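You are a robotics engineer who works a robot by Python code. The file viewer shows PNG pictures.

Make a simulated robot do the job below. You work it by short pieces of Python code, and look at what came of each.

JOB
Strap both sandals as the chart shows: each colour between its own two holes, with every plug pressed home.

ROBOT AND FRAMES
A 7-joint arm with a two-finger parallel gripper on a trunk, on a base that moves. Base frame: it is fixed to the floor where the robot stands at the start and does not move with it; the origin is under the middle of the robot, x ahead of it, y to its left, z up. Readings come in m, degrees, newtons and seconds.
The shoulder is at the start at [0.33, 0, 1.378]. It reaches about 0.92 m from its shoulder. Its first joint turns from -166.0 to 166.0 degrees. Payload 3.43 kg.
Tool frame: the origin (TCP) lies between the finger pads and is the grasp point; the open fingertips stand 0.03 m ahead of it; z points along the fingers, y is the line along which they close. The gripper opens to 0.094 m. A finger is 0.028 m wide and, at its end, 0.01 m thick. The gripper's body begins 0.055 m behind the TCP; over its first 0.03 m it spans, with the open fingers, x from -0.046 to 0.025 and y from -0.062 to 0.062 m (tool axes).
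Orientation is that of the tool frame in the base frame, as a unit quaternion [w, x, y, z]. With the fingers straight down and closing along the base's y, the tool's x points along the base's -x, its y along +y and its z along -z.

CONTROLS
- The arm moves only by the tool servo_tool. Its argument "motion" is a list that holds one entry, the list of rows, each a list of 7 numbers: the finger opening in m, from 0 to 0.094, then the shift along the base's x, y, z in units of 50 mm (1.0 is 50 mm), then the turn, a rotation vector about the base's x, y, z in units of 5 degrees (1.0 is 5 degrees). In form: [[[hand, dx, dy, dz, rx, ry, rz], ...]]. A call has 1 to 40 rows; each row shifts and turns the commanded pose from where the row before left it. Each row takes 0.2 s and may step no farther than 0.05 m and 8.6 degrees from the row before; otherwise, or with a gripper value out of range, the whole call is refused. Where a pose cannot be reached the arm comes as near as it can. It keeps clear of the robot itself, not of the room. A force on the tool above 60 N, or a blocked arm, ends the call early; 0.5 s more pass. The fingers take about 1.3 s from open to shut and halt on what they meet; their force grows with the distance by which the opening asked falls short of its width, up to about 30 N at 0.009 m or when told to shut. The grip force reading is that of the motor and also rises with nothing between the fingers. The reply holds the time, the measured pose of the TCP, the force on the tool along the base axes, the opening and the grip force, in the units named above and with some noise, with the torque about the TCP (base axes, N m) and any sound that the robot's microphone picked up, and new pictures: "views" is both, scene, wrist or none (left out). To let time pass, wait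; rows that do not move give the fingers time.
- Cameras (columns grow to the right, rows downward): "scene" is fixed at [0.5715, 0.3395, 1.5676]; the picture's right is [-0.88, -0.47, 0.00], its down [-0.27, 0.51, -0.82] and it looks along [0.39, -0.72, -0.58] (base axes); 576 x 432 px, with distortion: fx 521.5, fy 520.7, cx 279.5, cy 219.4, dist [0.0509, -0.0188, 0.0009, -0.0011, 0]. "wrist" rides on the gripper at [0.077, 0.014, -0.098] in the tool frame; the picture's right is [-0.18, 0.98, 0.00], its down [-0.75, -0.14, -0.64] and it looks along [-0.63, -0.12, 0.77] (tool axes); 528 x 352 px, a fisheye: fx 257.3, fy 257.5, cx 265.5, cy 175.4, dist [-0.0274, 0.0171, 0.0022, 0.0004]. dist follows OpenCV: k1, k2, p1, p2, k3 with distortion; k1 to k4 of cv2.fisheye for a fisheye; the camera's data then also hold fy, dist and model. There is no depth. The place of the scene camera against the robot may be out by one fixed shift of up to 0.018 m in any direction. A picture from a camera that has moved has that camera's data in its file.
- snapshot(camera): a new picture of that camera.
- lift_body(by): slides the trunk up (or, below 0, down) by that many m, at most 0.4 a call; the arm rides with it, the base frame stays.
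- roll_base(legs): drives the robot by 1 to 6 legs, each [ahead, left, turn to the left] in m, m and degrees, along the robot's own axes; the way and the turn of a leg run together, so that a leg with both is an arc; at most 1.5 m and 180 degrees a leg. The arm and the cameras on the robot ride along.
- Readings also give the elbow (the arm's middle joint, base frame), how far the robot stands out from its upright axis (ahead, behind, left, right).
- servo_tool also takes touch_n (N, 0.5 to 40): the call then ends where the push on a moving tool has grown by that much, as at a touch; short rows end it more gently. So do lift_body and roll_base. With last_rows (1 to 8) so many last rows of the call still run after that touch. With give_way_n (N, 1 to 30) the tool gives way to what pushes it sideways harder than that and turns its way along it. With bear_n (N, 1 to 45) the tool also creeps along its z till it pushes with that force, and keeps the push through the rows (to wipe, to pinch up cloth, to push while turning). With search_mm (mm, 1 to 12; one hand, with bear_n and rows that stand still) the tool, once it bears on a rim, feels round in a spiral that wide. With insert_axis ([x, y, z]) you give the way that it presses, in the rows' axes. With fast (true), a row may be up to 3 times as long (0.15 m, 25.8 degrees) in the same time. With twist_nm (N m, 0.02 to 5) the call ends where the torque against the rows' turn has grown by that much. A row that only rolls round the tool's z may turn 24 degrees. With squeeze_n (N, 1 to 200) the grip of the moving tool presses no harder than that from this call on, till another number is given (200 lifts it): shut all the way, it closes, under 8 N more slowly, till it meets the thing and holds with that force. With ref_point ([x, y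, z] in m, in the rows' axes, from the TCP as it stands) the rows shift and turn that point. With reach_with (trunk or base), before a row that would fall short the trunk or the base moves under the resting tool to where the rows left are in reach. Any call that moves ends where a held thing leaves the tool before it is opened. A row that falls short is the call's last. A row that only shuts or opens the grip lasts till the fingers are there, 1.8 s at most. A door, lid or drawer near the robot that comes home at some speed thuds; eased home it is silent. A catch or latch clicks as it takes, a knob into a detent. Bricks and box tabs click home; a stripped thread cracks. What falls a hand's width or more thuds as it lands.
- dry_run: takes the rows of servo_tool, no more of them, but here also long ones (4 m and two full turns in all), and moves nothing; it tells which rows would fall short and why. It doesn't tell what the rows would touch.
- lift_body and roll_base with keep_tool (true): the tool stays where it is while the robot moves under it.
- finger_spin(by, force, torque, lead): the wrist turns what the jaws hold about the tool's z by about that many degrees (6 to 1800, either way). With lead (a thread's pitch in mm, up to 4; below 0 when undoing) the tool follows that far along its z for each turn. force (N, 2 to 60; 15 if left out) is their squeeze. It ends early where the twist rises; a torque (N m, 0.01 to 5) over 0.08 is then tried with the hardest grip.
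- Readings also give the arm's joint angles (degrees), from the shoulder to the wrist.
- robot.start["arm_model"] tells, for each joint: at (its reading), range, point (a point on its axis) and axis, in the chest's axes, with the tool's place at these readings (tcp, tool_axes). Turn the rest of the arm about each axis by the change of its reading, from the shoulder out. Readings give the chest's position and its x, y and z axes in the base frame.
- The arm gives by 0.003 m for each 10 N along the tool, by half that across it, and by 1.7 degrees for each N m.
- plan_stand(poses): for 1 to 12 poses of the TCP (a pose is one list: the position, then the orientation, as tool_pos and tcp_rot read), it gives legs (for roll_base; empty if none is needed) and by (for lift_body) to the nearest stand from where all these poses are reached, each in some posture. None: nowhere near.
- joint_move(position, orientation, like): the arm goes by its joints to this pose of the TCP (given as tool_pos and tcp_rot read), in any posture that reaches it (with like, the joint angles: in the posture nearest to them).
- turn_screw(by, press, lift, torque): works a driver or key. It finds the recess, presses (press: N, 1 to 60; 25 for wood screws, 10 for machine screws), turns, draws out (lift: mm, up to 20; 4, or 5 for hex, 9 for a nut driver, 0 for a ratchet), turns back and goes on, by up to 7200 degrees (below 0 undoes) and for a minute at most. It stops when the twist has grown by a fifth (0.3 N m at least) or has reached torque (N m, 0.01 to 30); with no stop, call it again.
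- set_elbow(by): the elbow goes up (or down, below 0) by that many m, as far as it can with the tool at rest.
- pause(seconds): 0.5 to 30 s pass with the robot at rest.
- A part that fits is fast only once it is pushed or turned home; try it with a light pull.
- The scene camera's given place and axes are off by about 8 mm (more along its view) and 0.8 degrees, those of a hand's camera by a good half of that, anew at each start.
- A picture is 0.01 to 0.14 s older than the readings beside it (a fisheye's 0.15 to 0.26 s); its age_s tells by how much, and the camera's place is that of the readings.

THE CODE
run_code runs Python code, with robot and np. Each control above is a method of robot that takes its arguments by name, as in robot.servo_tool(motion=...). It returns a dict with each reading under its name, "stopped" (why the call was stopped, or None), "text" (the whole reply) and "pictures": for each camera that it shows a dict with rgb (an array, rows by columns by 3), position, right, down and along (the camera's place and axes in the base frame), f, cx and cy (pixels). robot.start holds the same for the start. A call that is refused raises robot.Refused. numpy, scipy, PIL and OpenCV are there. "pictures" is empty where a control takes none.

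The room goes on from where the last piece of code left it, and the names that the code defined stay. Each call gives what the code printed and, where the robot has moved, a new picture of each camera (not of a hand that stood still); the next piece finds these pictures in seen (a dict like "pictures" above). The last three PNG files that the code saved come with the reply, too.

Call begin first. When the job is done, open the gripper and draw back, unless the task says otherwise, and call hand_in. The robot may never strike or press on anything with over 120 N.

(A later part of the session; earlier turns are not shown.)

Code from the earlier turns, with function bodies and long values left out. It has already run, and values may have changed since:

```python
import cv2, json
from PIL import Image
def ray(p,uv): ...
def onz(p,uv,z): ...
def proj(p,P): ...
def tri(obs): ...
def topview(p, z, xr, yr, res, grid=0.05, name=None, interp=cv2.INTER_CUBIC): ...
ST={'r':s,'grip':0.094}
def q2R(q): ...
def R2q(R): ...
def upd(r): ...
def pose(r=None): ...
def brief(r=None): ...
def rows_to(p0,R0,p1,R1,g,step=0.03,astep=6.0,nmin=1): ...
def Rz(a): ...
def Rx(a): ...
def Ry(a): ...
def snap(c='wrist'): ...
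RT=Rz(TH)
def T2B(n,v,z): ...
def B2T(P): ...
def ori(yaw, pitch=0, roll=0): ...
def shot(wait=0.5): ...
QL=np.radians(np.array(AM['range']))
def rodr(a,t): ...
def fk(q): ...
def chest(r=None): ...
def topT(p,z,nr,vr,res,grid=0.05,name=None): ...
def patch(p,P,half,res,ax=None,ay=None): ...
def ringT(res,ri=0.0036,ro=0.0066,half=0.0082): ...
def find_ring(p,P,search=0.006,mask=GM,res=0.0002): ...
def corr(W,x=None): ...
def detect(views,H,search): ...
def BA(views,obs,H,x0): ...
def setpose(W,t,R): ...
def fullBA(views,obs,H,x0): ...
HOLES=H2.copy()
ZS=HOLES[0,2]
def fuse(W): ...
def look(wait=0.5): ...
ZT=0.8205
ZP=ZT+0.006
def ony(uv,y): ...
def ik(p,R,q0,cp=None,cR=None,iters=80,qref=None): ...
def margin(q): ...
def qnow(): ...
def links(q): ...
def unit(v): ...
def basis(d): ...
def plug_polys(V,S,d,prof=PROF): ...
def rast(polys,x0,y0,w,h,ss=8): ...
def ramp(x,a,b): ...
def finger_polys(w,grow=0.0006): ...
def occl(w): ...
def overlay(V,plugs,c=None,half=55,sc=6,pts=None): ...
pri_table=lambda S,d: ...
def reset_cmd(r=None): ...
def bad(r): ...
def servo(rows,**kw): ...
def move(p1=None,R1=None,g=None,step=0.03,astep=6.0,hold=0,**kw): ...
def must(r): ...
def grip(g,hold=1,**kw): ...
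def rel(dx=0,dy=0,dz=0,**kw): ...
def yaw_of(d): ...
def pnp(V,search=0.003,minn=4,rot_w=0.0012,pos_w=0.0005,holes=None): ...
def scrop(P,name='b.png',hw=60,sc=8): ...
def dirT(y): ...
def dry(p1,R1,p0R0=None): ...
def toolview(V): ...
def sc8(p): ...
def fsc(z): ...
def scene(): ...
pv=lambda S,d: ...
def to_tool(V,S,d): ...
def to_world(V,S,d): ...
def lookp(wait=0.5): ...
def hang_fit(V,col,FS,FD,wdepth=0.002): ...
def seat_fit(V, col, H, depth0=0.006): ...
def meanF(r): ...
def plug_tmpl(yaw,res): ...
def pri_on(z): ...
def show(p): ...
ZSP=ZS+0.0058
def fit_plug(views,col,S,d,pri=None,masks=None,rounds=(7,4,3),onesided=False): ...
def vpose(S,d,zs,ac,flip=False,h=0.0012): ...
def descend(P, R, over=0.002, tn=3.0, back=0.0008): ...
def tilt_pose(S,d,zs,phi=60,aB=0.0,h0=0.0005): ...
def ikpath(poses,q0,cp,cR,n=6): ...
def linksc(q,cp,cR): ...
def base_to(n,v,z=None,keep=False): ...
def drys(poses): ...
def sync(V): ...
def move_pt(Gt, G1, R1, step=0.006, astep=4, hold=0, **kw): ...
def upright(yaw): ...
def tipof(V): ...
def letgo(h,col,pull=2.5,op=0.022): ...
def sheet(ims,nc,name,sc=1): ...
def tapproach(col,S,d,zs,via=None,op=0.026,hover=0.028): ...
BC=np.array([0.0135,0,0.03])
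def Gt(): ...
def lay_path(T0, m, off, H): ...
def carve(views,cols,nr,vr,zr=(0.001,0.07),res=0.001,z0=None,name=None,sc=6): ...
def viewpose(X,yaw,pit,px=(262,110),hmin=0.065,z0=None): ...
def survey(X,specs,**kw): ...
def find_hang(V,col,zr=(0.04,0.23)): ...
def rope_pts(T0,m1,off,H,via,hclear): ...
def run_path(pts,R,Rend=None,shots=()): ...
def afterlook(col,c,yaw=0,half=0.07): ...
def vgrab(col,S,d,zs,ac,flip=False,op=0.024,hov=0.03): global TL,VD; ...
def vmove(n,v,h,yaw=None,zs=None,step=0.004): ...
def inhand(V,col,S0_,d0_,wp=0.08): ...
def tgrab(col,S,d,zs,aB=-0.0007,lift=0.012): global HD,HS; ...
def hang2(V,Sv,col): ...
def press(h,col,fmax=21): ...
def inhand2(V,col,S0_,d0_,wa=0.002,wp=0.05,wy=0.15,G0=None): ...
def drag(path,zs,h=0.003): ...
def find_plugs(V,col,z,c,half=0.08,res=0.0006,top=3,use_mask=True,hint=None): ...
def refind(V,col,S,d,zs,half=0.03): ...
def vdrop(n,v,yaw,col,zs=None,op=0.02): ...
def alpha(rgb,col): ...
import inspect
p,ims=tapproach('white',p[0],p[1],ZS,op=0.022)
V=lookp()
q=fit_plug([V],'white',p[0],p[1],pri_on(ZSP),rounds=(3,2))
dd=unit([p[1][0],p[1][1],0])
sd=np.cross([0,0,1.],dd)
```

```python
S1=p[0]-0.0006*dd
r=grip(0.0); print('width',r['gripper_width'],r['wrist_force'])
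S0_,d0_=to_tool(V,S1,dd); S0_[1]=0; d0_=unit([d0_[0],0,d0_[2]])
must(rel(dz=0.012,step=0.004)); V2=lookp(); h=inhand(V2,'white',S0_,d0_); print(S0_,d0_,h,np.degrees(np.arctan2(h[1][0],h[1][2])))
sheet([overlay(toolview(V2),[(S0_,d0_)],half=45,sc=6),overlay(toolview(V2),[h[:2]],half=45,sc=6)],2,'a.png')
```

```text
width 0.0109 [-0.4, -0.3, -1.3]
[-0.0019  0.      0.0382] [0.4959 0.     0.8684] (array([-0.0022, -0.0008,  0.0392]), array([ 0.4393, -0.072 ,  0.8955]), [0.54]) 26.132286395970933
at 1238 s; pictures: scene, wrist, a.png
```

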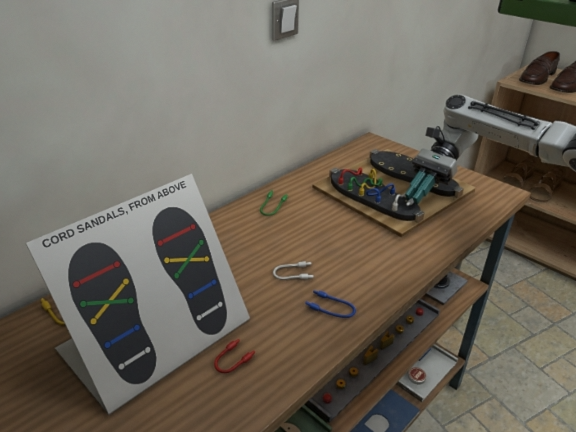

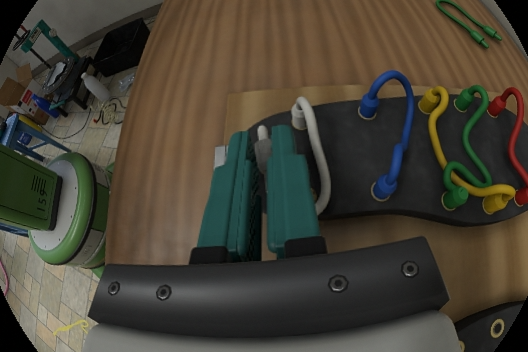

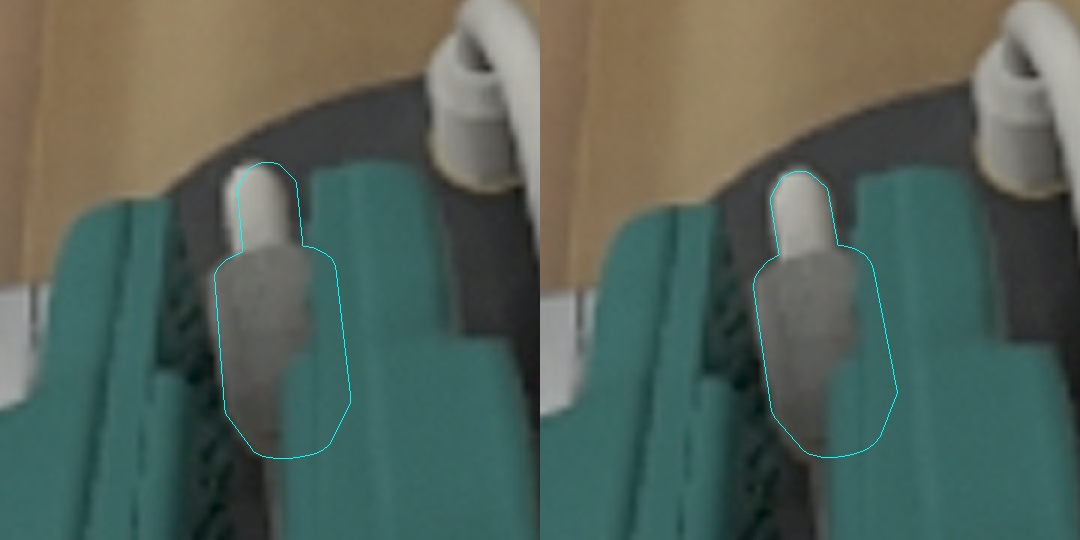

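```python
h2=inhand(V2,'white',S0_,d0_,0.02); print(h2,np.degrees(np.arctan2(h2[1][0],h2[1][2])))
HS,HD=h2[:2]
H=HOLES[0]
for yw in (90,80,70):
    R=upright(yw); print(yw,drys([(H+[0,0,0.05]-R@Gt(),R),(H+[0,0,0.012]-R@Gt(),R)])[:300])
print(B2T(ST['cmd'][0]+ST['cmd'][1]@Gt()),B2T(H),B2T(HOLES[5]))
sheet([overlay(toolview(V2),[h2[:2]],half=45,sc=6)],1,'a.png')
```

```text
(array([-0.0018, -0.0008,  0.0387]), array([ 0.4847, -0.066 ,  0.8722]), [0.53]) 29.060906481895305
90 every row is in reach
80 every row is in reach
70 every row is in reach
[ 0.9768 -0.4967  0.8712] [ 0.9967 -0.5142  0.8527] [ 0.9999 -0.4603  0.8527]
at 1238 s; pictures: scene, wrist, a.png
```

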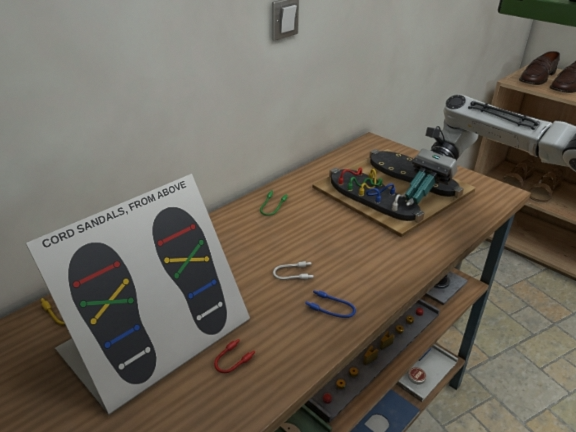

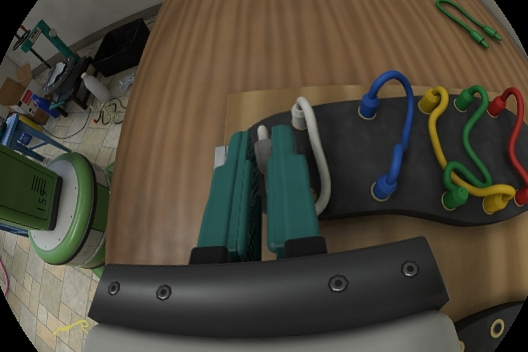

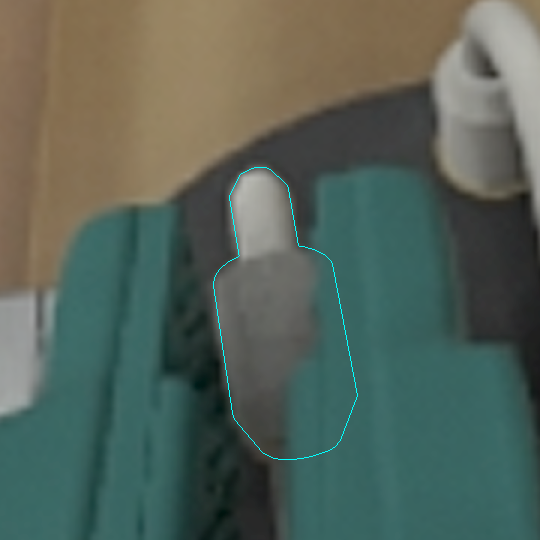

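```python
z=np.array([0,0,1.])
way=[(T2B(0.982,-0.503,ZS+0.045),ori(-85,-25)),(T2B(0.988,-0.508,ZS+0.055),upright(-55)),(T2B(0.992,-0.512,ZS+0.055),upright(0)),(H+0.052*z,upright(50)),(H+0.048*z,upright(85)),(H+0.036*z,upright(85))]
print(drys([(g-R@Gt(),R) for g,R in way]))
ims=[]
for g,R in way:
    must(move_pt(Gt(),g,R,step=0.004,astep=4)); ims.append(overlay(look(),[],c=(262,130),half=120,sc=1.5))
brief()
V=lookp(); ims.append(overlay(V,[to_world(V,HS,HD)],half=30,sc=6,pts=[H]))
sheet(ims,4,'a.png')
```

```text
every row is in reach
Traceback (most recent call last):
  File "code102", line 6, in <module>
    must(move_pt(Gt(),g,R,step=0.004,astep=4)); ims.append(overlay(look(),[],c=(262,130),half=120,sc=1.5))
                                                           ~~~~~~~^^^^^^^^^^^^^^^^^^^^^^^^^^^^^^^^^^^^^^^
  File "code18", line 82, in overlay
    im=cv2.warpAffine(V['rgb'],M,(2*half*sc,2*half*sc),flags=cv2.INTER_CUBIC)
cv2.error: OpenCV(4.12.0) :-1: error: (-5:Bad argument) in function 'warpAffine'
> Overload resolution failed:
>  - Can't parse 'dsize'. Sequence item with index 0 has a wrong type
>  - Can't parse 'dsize'. Sequence item with index 0 has a wrong type
at 1241 s; pictures: scene, wrist
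```

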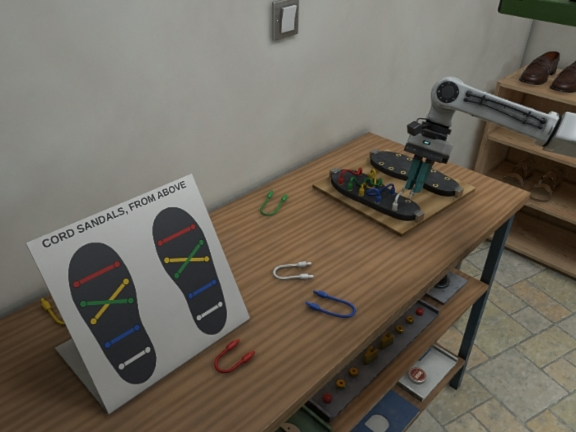

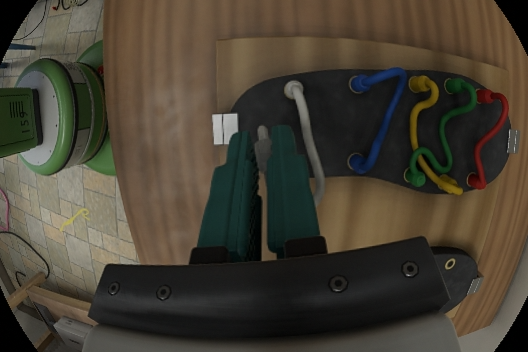

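```python
ims=[]
for g,R in way[1:]:
    must(move_pt(Gt(),g,R,step=0.004,astep=4)); ims.append(overlay(look(),[],c=(262,130),half=90,sc=2))
brief()
V=lookp(); ims.append(overlay(V,[to_world(V,HS,HD)],half=30,sc=6,pts=[H]))
sheet(ims,3,'a.png')
```

```text
t 1256.2 pos [0.7955, -0.8037, 0.9092] F [-0.3, 0.2, -0.8] w 0.0109 g 29.8 q [68.8, 82.5, -129.4, 98.3, 111.2, -40.6, -72.4] stop None
   >> mean force: [-0.15, 0.11, 0.37]
at 1257 s; pictures: scene, wrist, a.png
```

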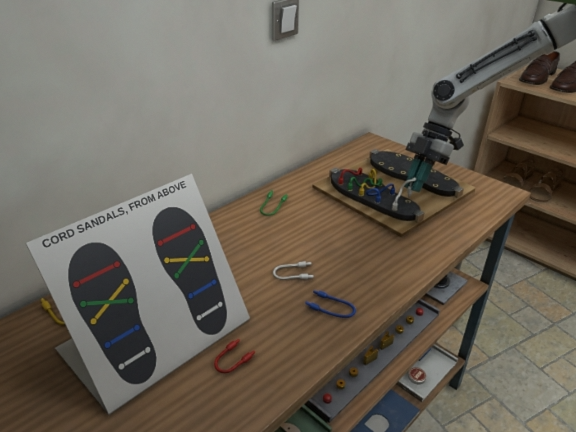

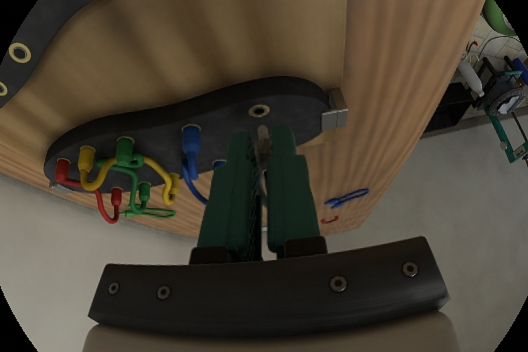

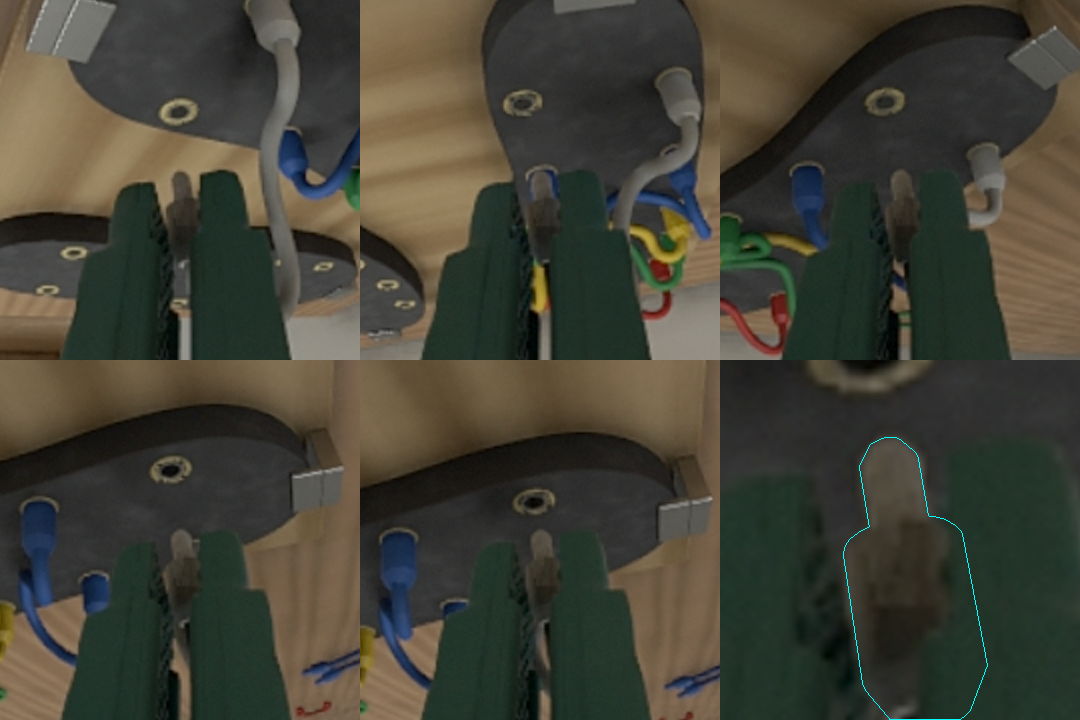

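```python
print('elbow',B2T(np.array(ST['r']['elbow'])))
ok,ims=press(0,'white')
if ok: ims+=letgo(0,'white')
sheet(ims,3,'a.png')
```

```text
elbow [ 0.7633 -0.7055  1.3281]
aligned [-0.2161  0.2943 -1.1391] rings 0 axis [ 0.0065  0.0013 -1.    ]
depth,Fz,Flat [(-1.0, -0.1, 0.1), (1.6, 0.2, 0.3), (2.4, 0.3, 0.9), (2.3, 1.8, 2.2), (4.3, 3.1, 1.8), (6.0, 3.3, 2.0), (7.0, 4.5, 1.2), (7.5, 7.7, 1.9), (8.1, 8.5, 1.2), (8.6, 10.6, 0.6), (10.9, 9.1, 0.7), (11.6, 9.0, 1.6), (12.3, 11.1, 1.4), (13.3, 15.0, 1.8), (13.6, 20.3, 1.3), (13.4, 23.1, 2.7)] offset [ -0.3393  -0.6319 -13.4115] w 0.0108 rim 0 ok True
pull -5.1 rise mm -0.54
seat gap mm -0.05 [0.49]
at 1297 s; pictures: scene, wrist, a.png
```

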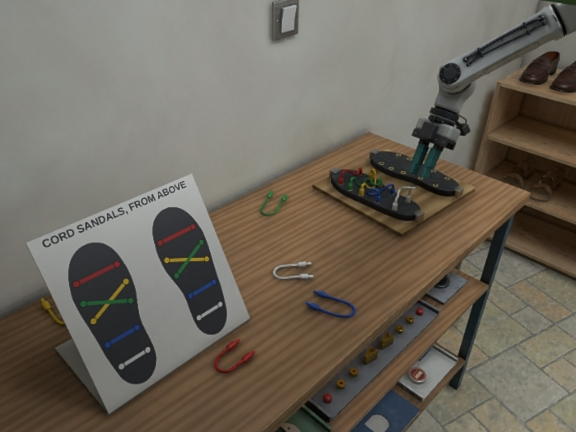

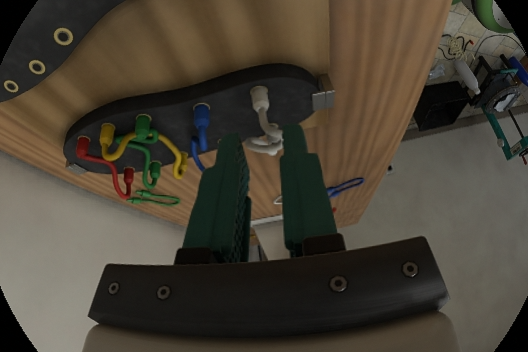

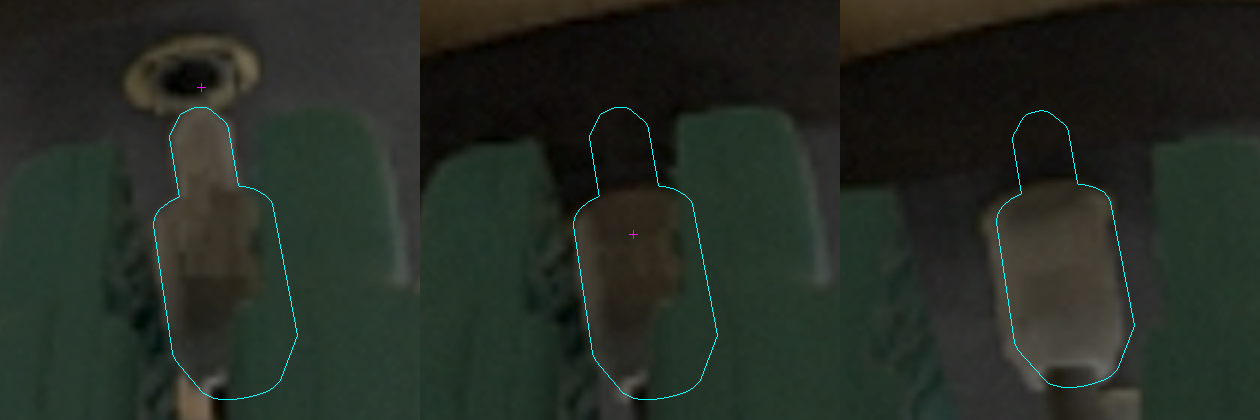

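```python
must(rel(dz=0.08,step=0.015))
P1=T2B(0.95,-0.45,1.10); P2=T2B(0.92,-0.2,1.15)
print(drys([(P1,ori(30,0)),(P2,ori(0,0))]))
must(move(P1,ori(30,0),g=0.06)); must(move(P2,ori(0,10))); brief()
print(links(qnow()).round(3)); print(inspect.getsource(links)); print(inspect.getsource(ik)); print(ST['r']['stands out'],ST['r']['robot x, y, heading'],ST['r']['trunk travel left (down, up)'])
```

```text
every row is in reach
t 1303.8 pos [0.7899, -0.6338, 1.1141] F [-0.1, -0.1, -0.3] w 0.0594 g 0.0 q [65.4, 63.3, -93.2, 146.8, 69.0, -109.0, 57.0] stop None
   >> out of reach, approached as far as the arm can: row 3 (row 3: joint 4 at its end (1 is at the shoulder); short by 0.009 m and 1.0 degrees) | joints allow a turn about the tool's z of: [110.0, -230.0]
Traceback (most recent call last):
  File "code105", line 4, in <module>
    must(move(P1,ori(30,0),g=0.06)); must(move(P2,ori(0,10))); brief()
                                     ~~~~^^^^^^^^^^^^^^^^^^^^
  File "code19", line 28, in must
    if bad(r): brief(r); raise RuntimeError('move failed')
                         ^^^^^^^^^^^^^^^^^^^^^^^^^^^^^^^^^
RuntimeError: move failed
at 1304 s; pictures: scene, wrist
```

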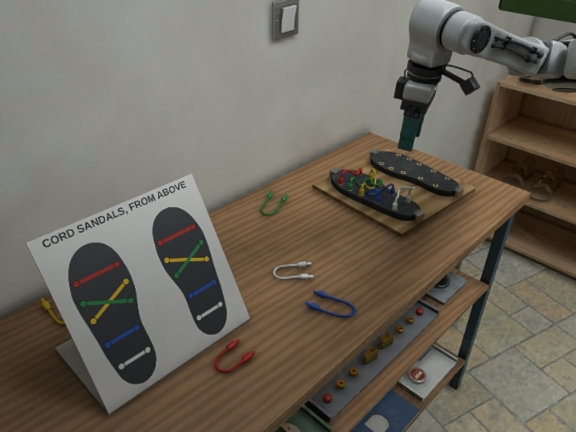

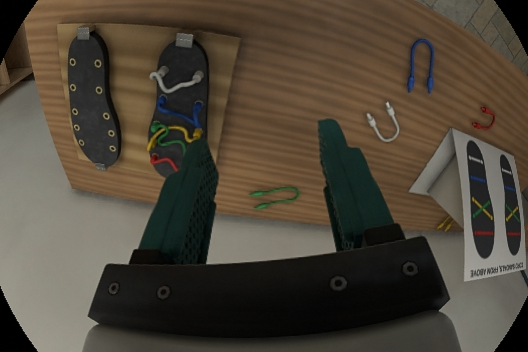

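```python
reset_cmd()
print(links(qnow()).round(3)); print(ST['r']['stands out'],ST['r']['robot x, y, heading'],ST['r']['trunk travel left (down, up)'],B2T(chest()[0]))
```

```text
[[ 0.773 -0.664  1.211]
 [ 0.867 -0.364  1.315]
 [ 0.93  -0.377  1.318]]
[0.717, 0.45, 0.33, 0.363] [0.1457, -0.443, -17.0] [-0.575, 0.035] [ 0.6005 -0.3793  1.3792]
at 1304 s; pictures: none, as the robot has not moved
```

```python
P1=T2B(1.08,-0.33,1.17)
print(drys([(P1,ori(10,0))]))
must(move(P1,ori(10,0),g=0.08)); brief()
base_to(0.62,-0.12,keep=False)
print(B2T(ST['cmd'][0]),links(qnow()).round(3))
P2=T2B(1.2,0.08,1.2)
print(drys([(P2,ori(60,0))]))
```

```text
every row is in reach
t 1305.5 pos [0.9376, -0.6321, 1.171] F [0.0, 0.4, -0.5] w 0.0799 g 0.1 q [44.9, 83.4, -85.2, 118.2, 86.6, -97.6, 63.2] stop None
   >> joints allow a turn about the tool's z of: [110.0, -230.0]
chest [ 0.6199 -0.123   1.3769]
[ 1.1022 -0.0782  1.1706] [[ 0.907 -0.358  1.337]
 [ 1.04  -0.057  1.377]
 [ 1.101 -0.077  1.377]]
every row is in reach
at 1307 s; pictures: scene, wrist
```

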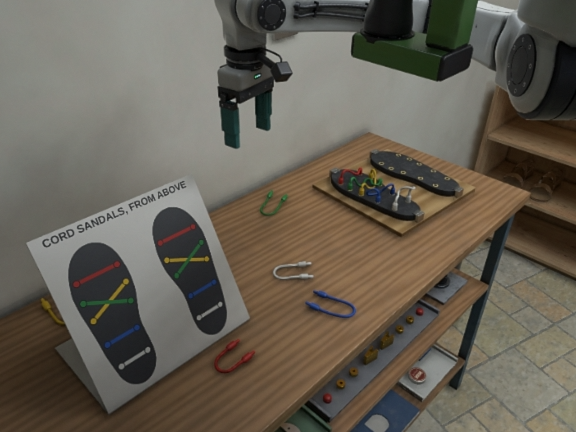

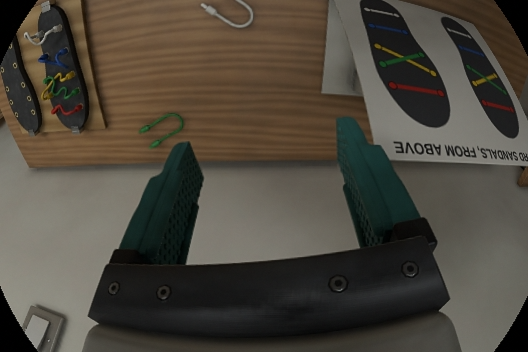

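```python
P2=T2B(1.22,0.05,1.2)
must(move(P2,ori(85,-10),g=0.09)); brief(); print(links(qnow()).round(3))
Vy=look(1.0)
im=topT(Vy,ZP,(1.0,1.4),(-0.05,0.5),0.0006,0.05)
sheet([im],1,'a.png')
Image.fromarray(cv2.resize(Vy['rgb'],None,fx=2,fy=2,interpolation=cv2.INTER_CUBIC)).save('b.png')
```

```text
t 1311.1 pos [1.1801, -0.3086, 1.2015] F [0.2, -0.4, 0.0] w 0.0897 g 0.1 q [12.6, 90.5, -87.2, 77.9, 86.4, -102.2, -20.5] stop None
   >> joints allow a turn about the tool's z of: [190.0, -150.0]
[[ 0.991 -0.169  1.384]
 [ 1.163  0.113  1.4  ]
 [ 1.222  0.086  1.404]]
at 1312 s; pictures: scene, wrist, a.png, b.png
```

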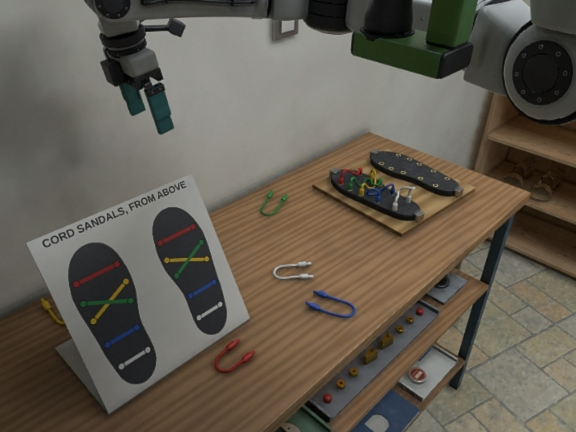

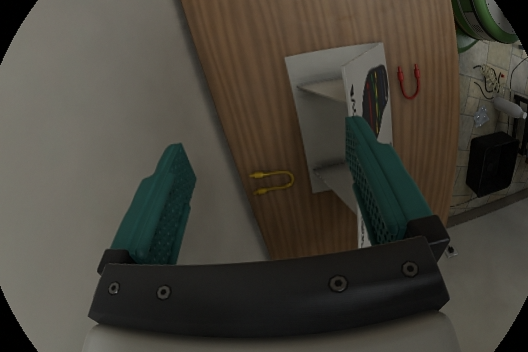

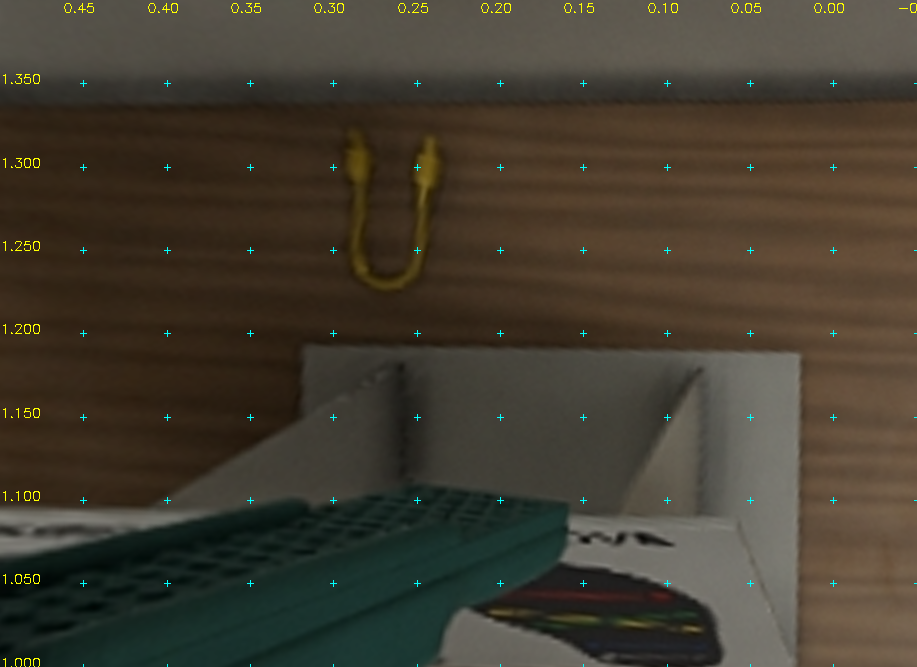

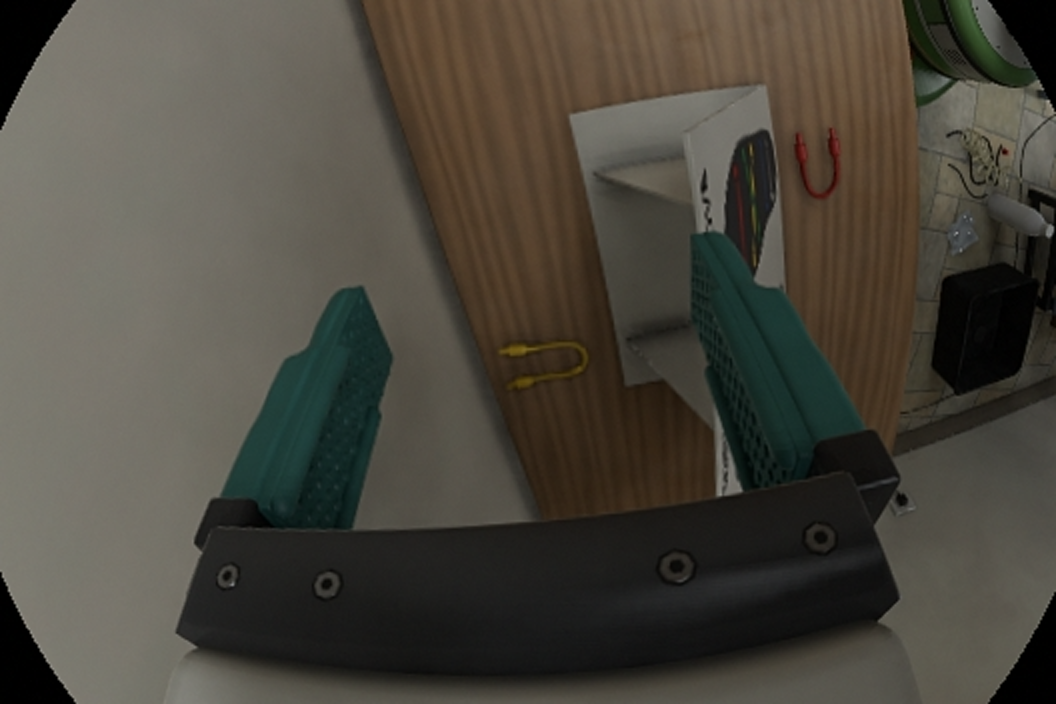

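```python
print(robot.start.get('stands out'))
Sv=scene()
print(np.degrees(QL).round(0))
pc,Rc,ps,ax=fk(qnow()); print(np.round(ps,3),np.round(ax,2),pc)
a=Image.fromarray(cv2.resize(Vy['rgb'][20:140,270:400],None,fx=6,fy=6,interpolation=cv2.INTER_CUBIC)); a.save('a.png')
Image.fromarray(cv2.resize(Sv['rgb'][0:260,0:320],None,fx=3,fy=3,interpolation=cv2.INTER_CUBIC)).save('b.png')
```

```text
[0.572, 0.45, 0.29, 0.421]
[[-164.  164.]
 [ -66.  124.]
 [-147.  147.]
 [   2.  147.]
 [-164.  164.]
 [-115.  115.]
 [-172.  172.]]
[[-0.     0.     0.1  ]
 [-0.     0.     0.   ]
 [ 0.109 -0.024  0.001]
 [ 0.37  -0.044  0.005]
 [ 0.448  0.036  0.01 ]
 [ 0.6    0.211  0.026]
 [ 0.599  0.199 -0.043]] [[ 0.   -0.   -1.  ]
 [-0.22 -0.98  0.  ]
 [ 0.98 -0.22  0.01]
 [-0.02 -0.05  1.  ]
 [ 0.42  0.91  0.05]
 [ 0.91 -0.42  0.06]
 [-0.01 -0.17 -0.98]] [ 0.5972  0.176  -0.1764]
at 1312 s; pictures: a.png, b.png
```

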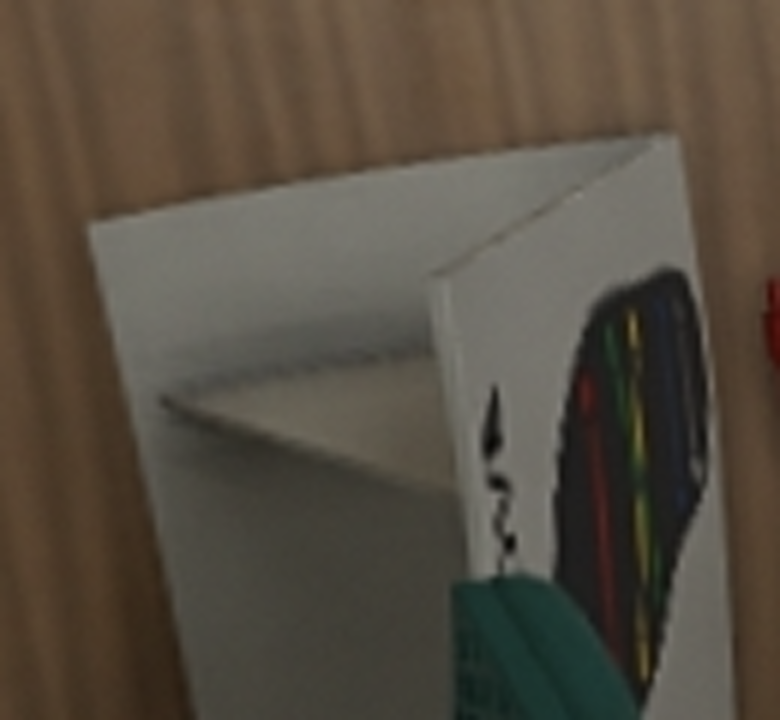

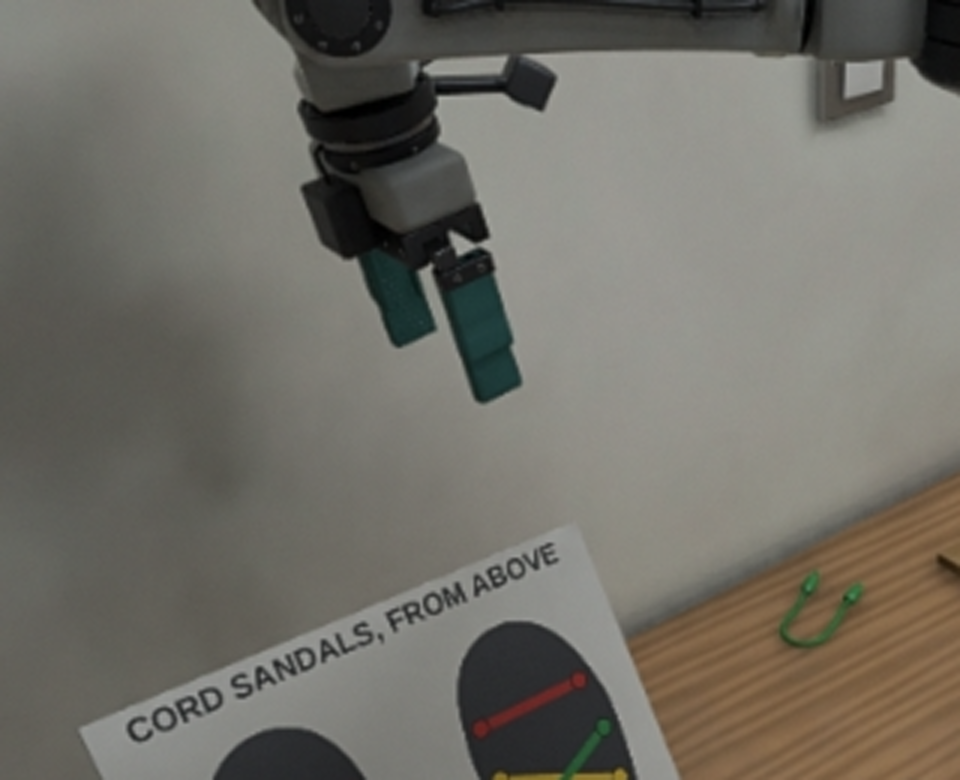

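```python
X,e=tri([(Vy,(270+436/6,20+276/6)),(Sv,(574/3,523/3))]); print('top right',B2T(X),e)
print('bottom right',B2T(onz(Vy,(270+678/6,20+135/6),ZT)[0]) if np.ndim(onz(Vy,(270+678/6,20+135/6),ZT))>1 else B2T(onz(Vy,(270+678/6,20+135/6),ZT)))
CTOP=B2T(X)
d=ray(Sv,(80/3,728/3))[0]; t=(CTOP[2]-Sv['position'][2])/d[2]; print('top left',B2T(Sv['position']+t*d))
print(links(qnow()))
for nm,pt in [('sw_bl',(273,41)),('sw_br',(298,36))]:
    d=B2T(ray(Sv,pt)[0]); o=B2T(Sv['position']); print(nm,o+d*(1.35-o[0])/d[0])
```

```text
top right [1.1461 0.0218 1.0825] [0.0003, 0.0003]
bottom right [0.9927 0.025  0.8205]
top left [1.152  0.3177 1.0825]
[[ 0.9913 -0.1694  1.3838]
 [ 1.1633  0.1131  1.3999]
 [ 1.2217  0.0859  1.4039]]
sw_bl [ 1.35   -0.3879  1.1966]
sw_br [ 1.35   -0.4748  1.1916]
at 1312 s; pictures: none, as the robot has not moved
```

```python
from scipy.optimize import minimize
POLY=np.array([(0.99,0.82),(1.192,0.82),(1.192,0.826),(1.15,0.96),(1.152,1.086),(1.144,1.086)])
def dpoly(P):
    d=np.full(len(P),9.); 
    for a,b in zip(POLY,np.roll(POLY,-1,0)):
        t=np.clip((P-a)@(b-a)/((b-a)@(b-a)),0,1); d=np.minimum(d,np.linalg.norm(P-a-t[:,None]*(b-a),axis=1))
    ins=np.array([cv2.pointPolygonTest((POLY*1000).astype(np.float32),(float(x*1000),float(y*1000)),False)>0 for x,y in P])
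    return np.where(ins,0,d)
def spheres(q,cp,cR):
    pc,Rc,ps,ax=fk(q); w=ps[4]+ax[4]*((ps[5]-ps[4])@ax[4]); a5=unit(ps[5]-w); L=[]
    for t in np.linspace(0,1,6): L.append((ps[1]+t*(ps[3]-ps[1]),0.08,'upper'))
    for t in np.linspace(0,1,10): L.append((ps[3]+t*(w-ps[3]),0.075 if t<0.3 else 0.052,'fore'))
    L+=[(ps[5],0.05,'j6'),((ps[5]+w)/2,0.05,'j6')]
    for zz in (-0.17,-0.14,-0.11): L.append((pc+Rc@[0,0,zz],0.046,'flange'))
    for x in (-0.03,0.01):
        for y in (-0.047,0.047): L.append((pc+Rc@[x,y,-0.072],0.022,'body'))
    L+=[(pc+Rc@[-0.045,0,-0.105],0.032,'box'),(pc+Rc@[0.088,0.014,-0.11],0.025,'cam'),(pc+Rc@[0.05,0.01,-0.135],0.02,'cam')]
    return np.array([(cp+cR@l[0])@RT for l in L]),np.array([l[1] for l in L]),[l[2] for l in L]
def clear(q,cp=None,cR=None,full=False):
    if cp is None: cp,cR=chest()
    C,r,nm=spheres(q,cp,cR); dv=np.maximum(0,np.maximum(0.018-C[:,1],C[:,1]-0.32))
    dc=np.hypot(dpoly(C[:,[0,2]]),dv)-r; dw=1.352-C[:,0]-r; dt=C[:,2]-ZT-r+0.02
    if full: return np.r_[dc,dw,dt]
    return 'chart %.3f %s, wall %.3f %s'%(dc.min(),nm[dc.argmin()],dw.min(),nm[dw.argmin()])
print(clear(qnow()))
cR0=chest()[1]; rng=np.random.default_rng(0); res=[]
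def cordpt(phi): # phi=0 bottom of the U, +90 right leg
    return np.array([1.249-0.021*np.cos(np.radians(phi)),0.266-0.021*np.sin(np.radians(phi))])
def unpack(x):
    q=x[:7]; cp=T2B(*x[7:10]); pc,Rc,_,_=fk(q); return q,cp,cp+cR0@pc,cR0@Rc
def eq(x):
    q,cp,P,R=unpack(x); tip=B2T(P+R@[0,0,0.03]); c=cordpt(x[10]*90)
    return np.r_[tip[:2]-c,tip[2]-ZT-0.001-0.014*abs(R[2,0])]*10
def ineq(x):
    q,cp,P,R=unpack(x); y=B2T(R[:,1]); nrm=np.array([np.cos(x[10]*np.pi/2),np.sin(x[10]*np.pi/2)])
    return np.r_[(clear(q,cp,cR0,True)-x[11])*10,0.1-abs(y[2]),abs(y[:2]@nrm)-np.cos(np.radians(15)),-R[2,2]-np.cos(np.radians(50))]
import time; t0=time.time()
for k in range(40):
    cpT=np.array([0.66,rng.uniform(-0.2,0.25),1.38]); R=ori(rng.choice([90,-90,60]),rng.uniform(-20,20))
    q,e=ik(T2B(1.235,0.26,0.853),R,qnow()+rng.normal(0,0.7,7),T2B(*cpT),cR0,iters=40)
    if e>0.01: continue
    b=[(l+0.17,h-0.17) for l,h in QL]+[(0.55,0.70),(-0.3,0.28),(1.2,1.40),(-1,1),(-0.1,0.2)]
    o=minimize(lambda x:-x[11]*10,np.r_[q,cpT,0,0],method='SLSQP',bounds=b,constraints=[{'type':'eq','fun':eq},{'type':'ineq','fun':ineq}],options={'maxiter':60})
    if np.abs(eq(o.x)).max()<0.02 and ineq(o.x).min()>-0.02: res.append(o.x)
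    if time.time()-t0>50: break
for x in sorted(res,key=lambda x:-x[11])[:14]:
    q,cp,P,R=unpack(x); print(round(x[11],3),np.degrees(q).round(0),x[7:10].round(2),'phi',round(x[10]*90),'z',B2T(R[:,2]).round(2),'x',B2T(R[:,0]).round(2),'elb',linksc(q,cp,cR0)[0].round(2))
```

```text
chart 0.161 body, wall 0.061 body
0.029 [ -10.   66. -137.   34.   92.  -89.  -16.] [0.7  0.25 1.36] phi -31 z [-0.17 -0.75 -0.64] x [-0.27 -0.59  0.76] elb [1.02 0.34 1.19]
0.029 [ -24.   68. -136.   12.   99.  -99.  -31.] [0.66 0.19 1.26] phi -31 z [-0.17 -0.75 -0.64] x [-0.27 -0.59  0.76] elb [0.96 0.35 1.09]
0.029 [-15.  58. -98.  12.  55. -95. -32.] [0.67 0.27 1.33] phi -31 z [-0.17 -0.75 -0.64] x [-0.27 -0.59  0.76] elb [0.97 0.39 1.13]
0.025 [ -9.  56. -67.  12.  40. -83. -27.] [0.66 0.28 1.38] phi -32 z [-0.19 -0.45 -0.87] x [-0.53 -0.7   0.47] elb [0.97 0.36 1.19]
0.02 [  15.   78. -137.   53.  148.  -49.   63.] [0.7  0.18 1.39] phi 49 z [-0.2  0.4 -0.9] x [-0.54  0.72  0.44] elb [1.05 0.11 1.28]
0.02 [  15.   78. -137.   53.  148.  -49.   63.] [0.7  0.18 1.39] phi 49 z [-0.2  0.4 -0.9] x [-0.54  0.72  0.44] elb [1.05 0.11 1.28]
0.019 [  15.   79. -137.   54.  149.  -49. -102.] [0.7  0.18 1.38] phi 36 z [-0.22  0.4  -0.89] x [ 0.31 -0.84 -0.45] elb [1.05 0.11 1.28]
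0.019 [  15.   79. -137.   54.  149.  -49. -102.] [0.7  0.18 1.38] phi 36 z [-0.22  0.4  -0.89] x [ 0.31 -0.84 -0.45] elb [1.05 0.11 1.28]
0.019 [  15.   79. -137.   54.  149.  -49. -102.] [0.7  0.18 1.38] phi 36 z [-0.22  0.4  -0.89] x [ 0.31 -0.84 -0.45] elb [1.05 0.11 1.28]
0.019 [  15.   79. -137.   54.  149.  -49. -102.] [0.7  0.18 1.38] phi 36 z [-0.22  0.4  -0.89] x [ 0.31 -0.84 -0.45] elb [1.05 0.11 1.28]
0.019 [  16.   77. -137.   53.  140.  -48. -117.] [0.7 0.2 1.4] phi 55 z [-0.2   0.31 -0.93] x [ 0.62 -0.7  -0.36] elb [1.05 0.13 1.29]
0.019 [  16.   77. -137.   53.  140.  -48. -117.] [0.7 0.2 1.4] phi 55 z [-0.2   0.31 -0.93] x [ 0.62 -0.7  -0.36] elb [1.05 0.13 1.29]
0.019 [  16.   77. -137.   53.  140.  -48. -117.] [0.7 0.2 1.4] phi 55 z [-0.2   0.31 -0.93] x [ 0.62 -0.7  -0.36] elb [1.05 0.13 1.29]
0.019 [  13.   76. -137.   49.  152.  -51. -102.] [0.7  0.17 1.39] phi 29 z [-0.22  0.42 -0.88] x [ 0.26 -0.84 -0.47] elb [1.05 0.11 1.28]
at 1312 s; pictures: none, as the robot has not moved
```

```python
Pq=T2B(1.0,-0.0,1.22)
Rq=ori(0,-25)
print(drys([(T2B(1.12,-0.0,1.22),ori(40,-10)),(Pq,Rq)]))
im=topT(Vy,0.0,(-0.3,0.9),(-0.5,1.3),0.002,0.2)
sheet([im],1,'a.png')
```

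```text
every row is in reach
at 1312 s; pictures: scene, wrist, a.png
```

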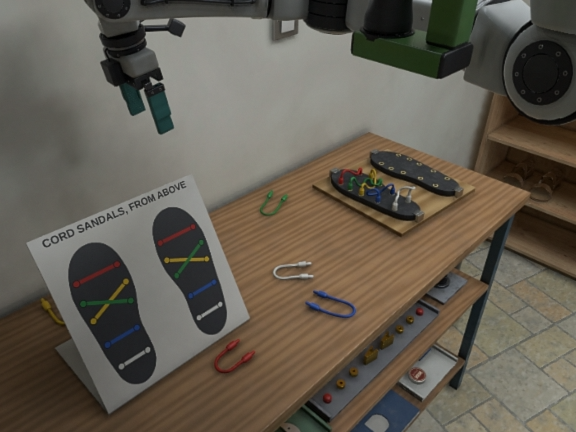

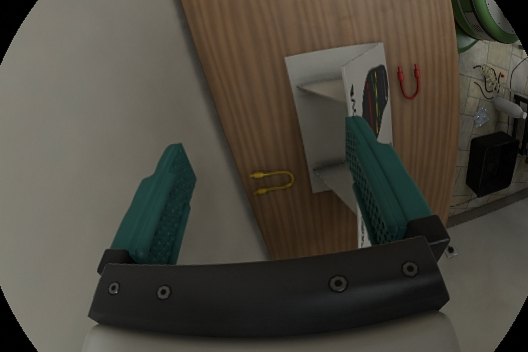

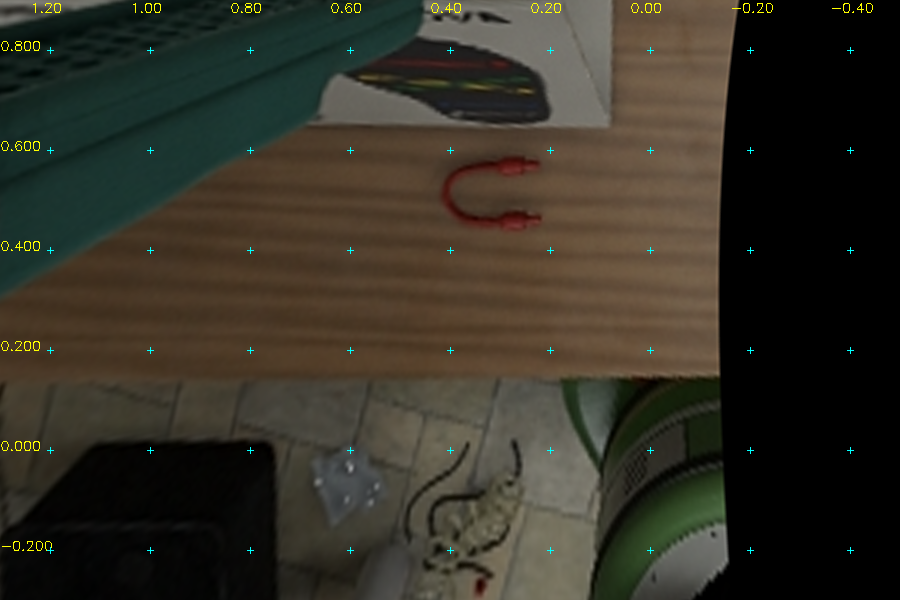

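```python
way=[(T2B(1.1,0.08,1.22),ori(85,-15)),(T2B(0.88,0.18,1.2),ori(85,-35))]
print(drys(way))
for P,R in way: must(move(P,R))
brief(); Vb=look(1.0)
sheet([topT(Vb,0.05,(-0.3,0.9),(-0.6,0.6),0.002,0.1)],1,'a.png')
```

```text
every row is in reach
t 1315.8 pos [0.892, -0.0848, 1.1994] F [-0.2, -0.6, -0.2] w 0.0897 g 0.1 q [-10.7, 105.3, -99.9, 113.2, 121.1, -103.9, 35.8] stop None
   >> joints allow a turn about the tool's z of: [90.0, -210.0]
at 1317 s; pictures: scene, wrist, a.png
```

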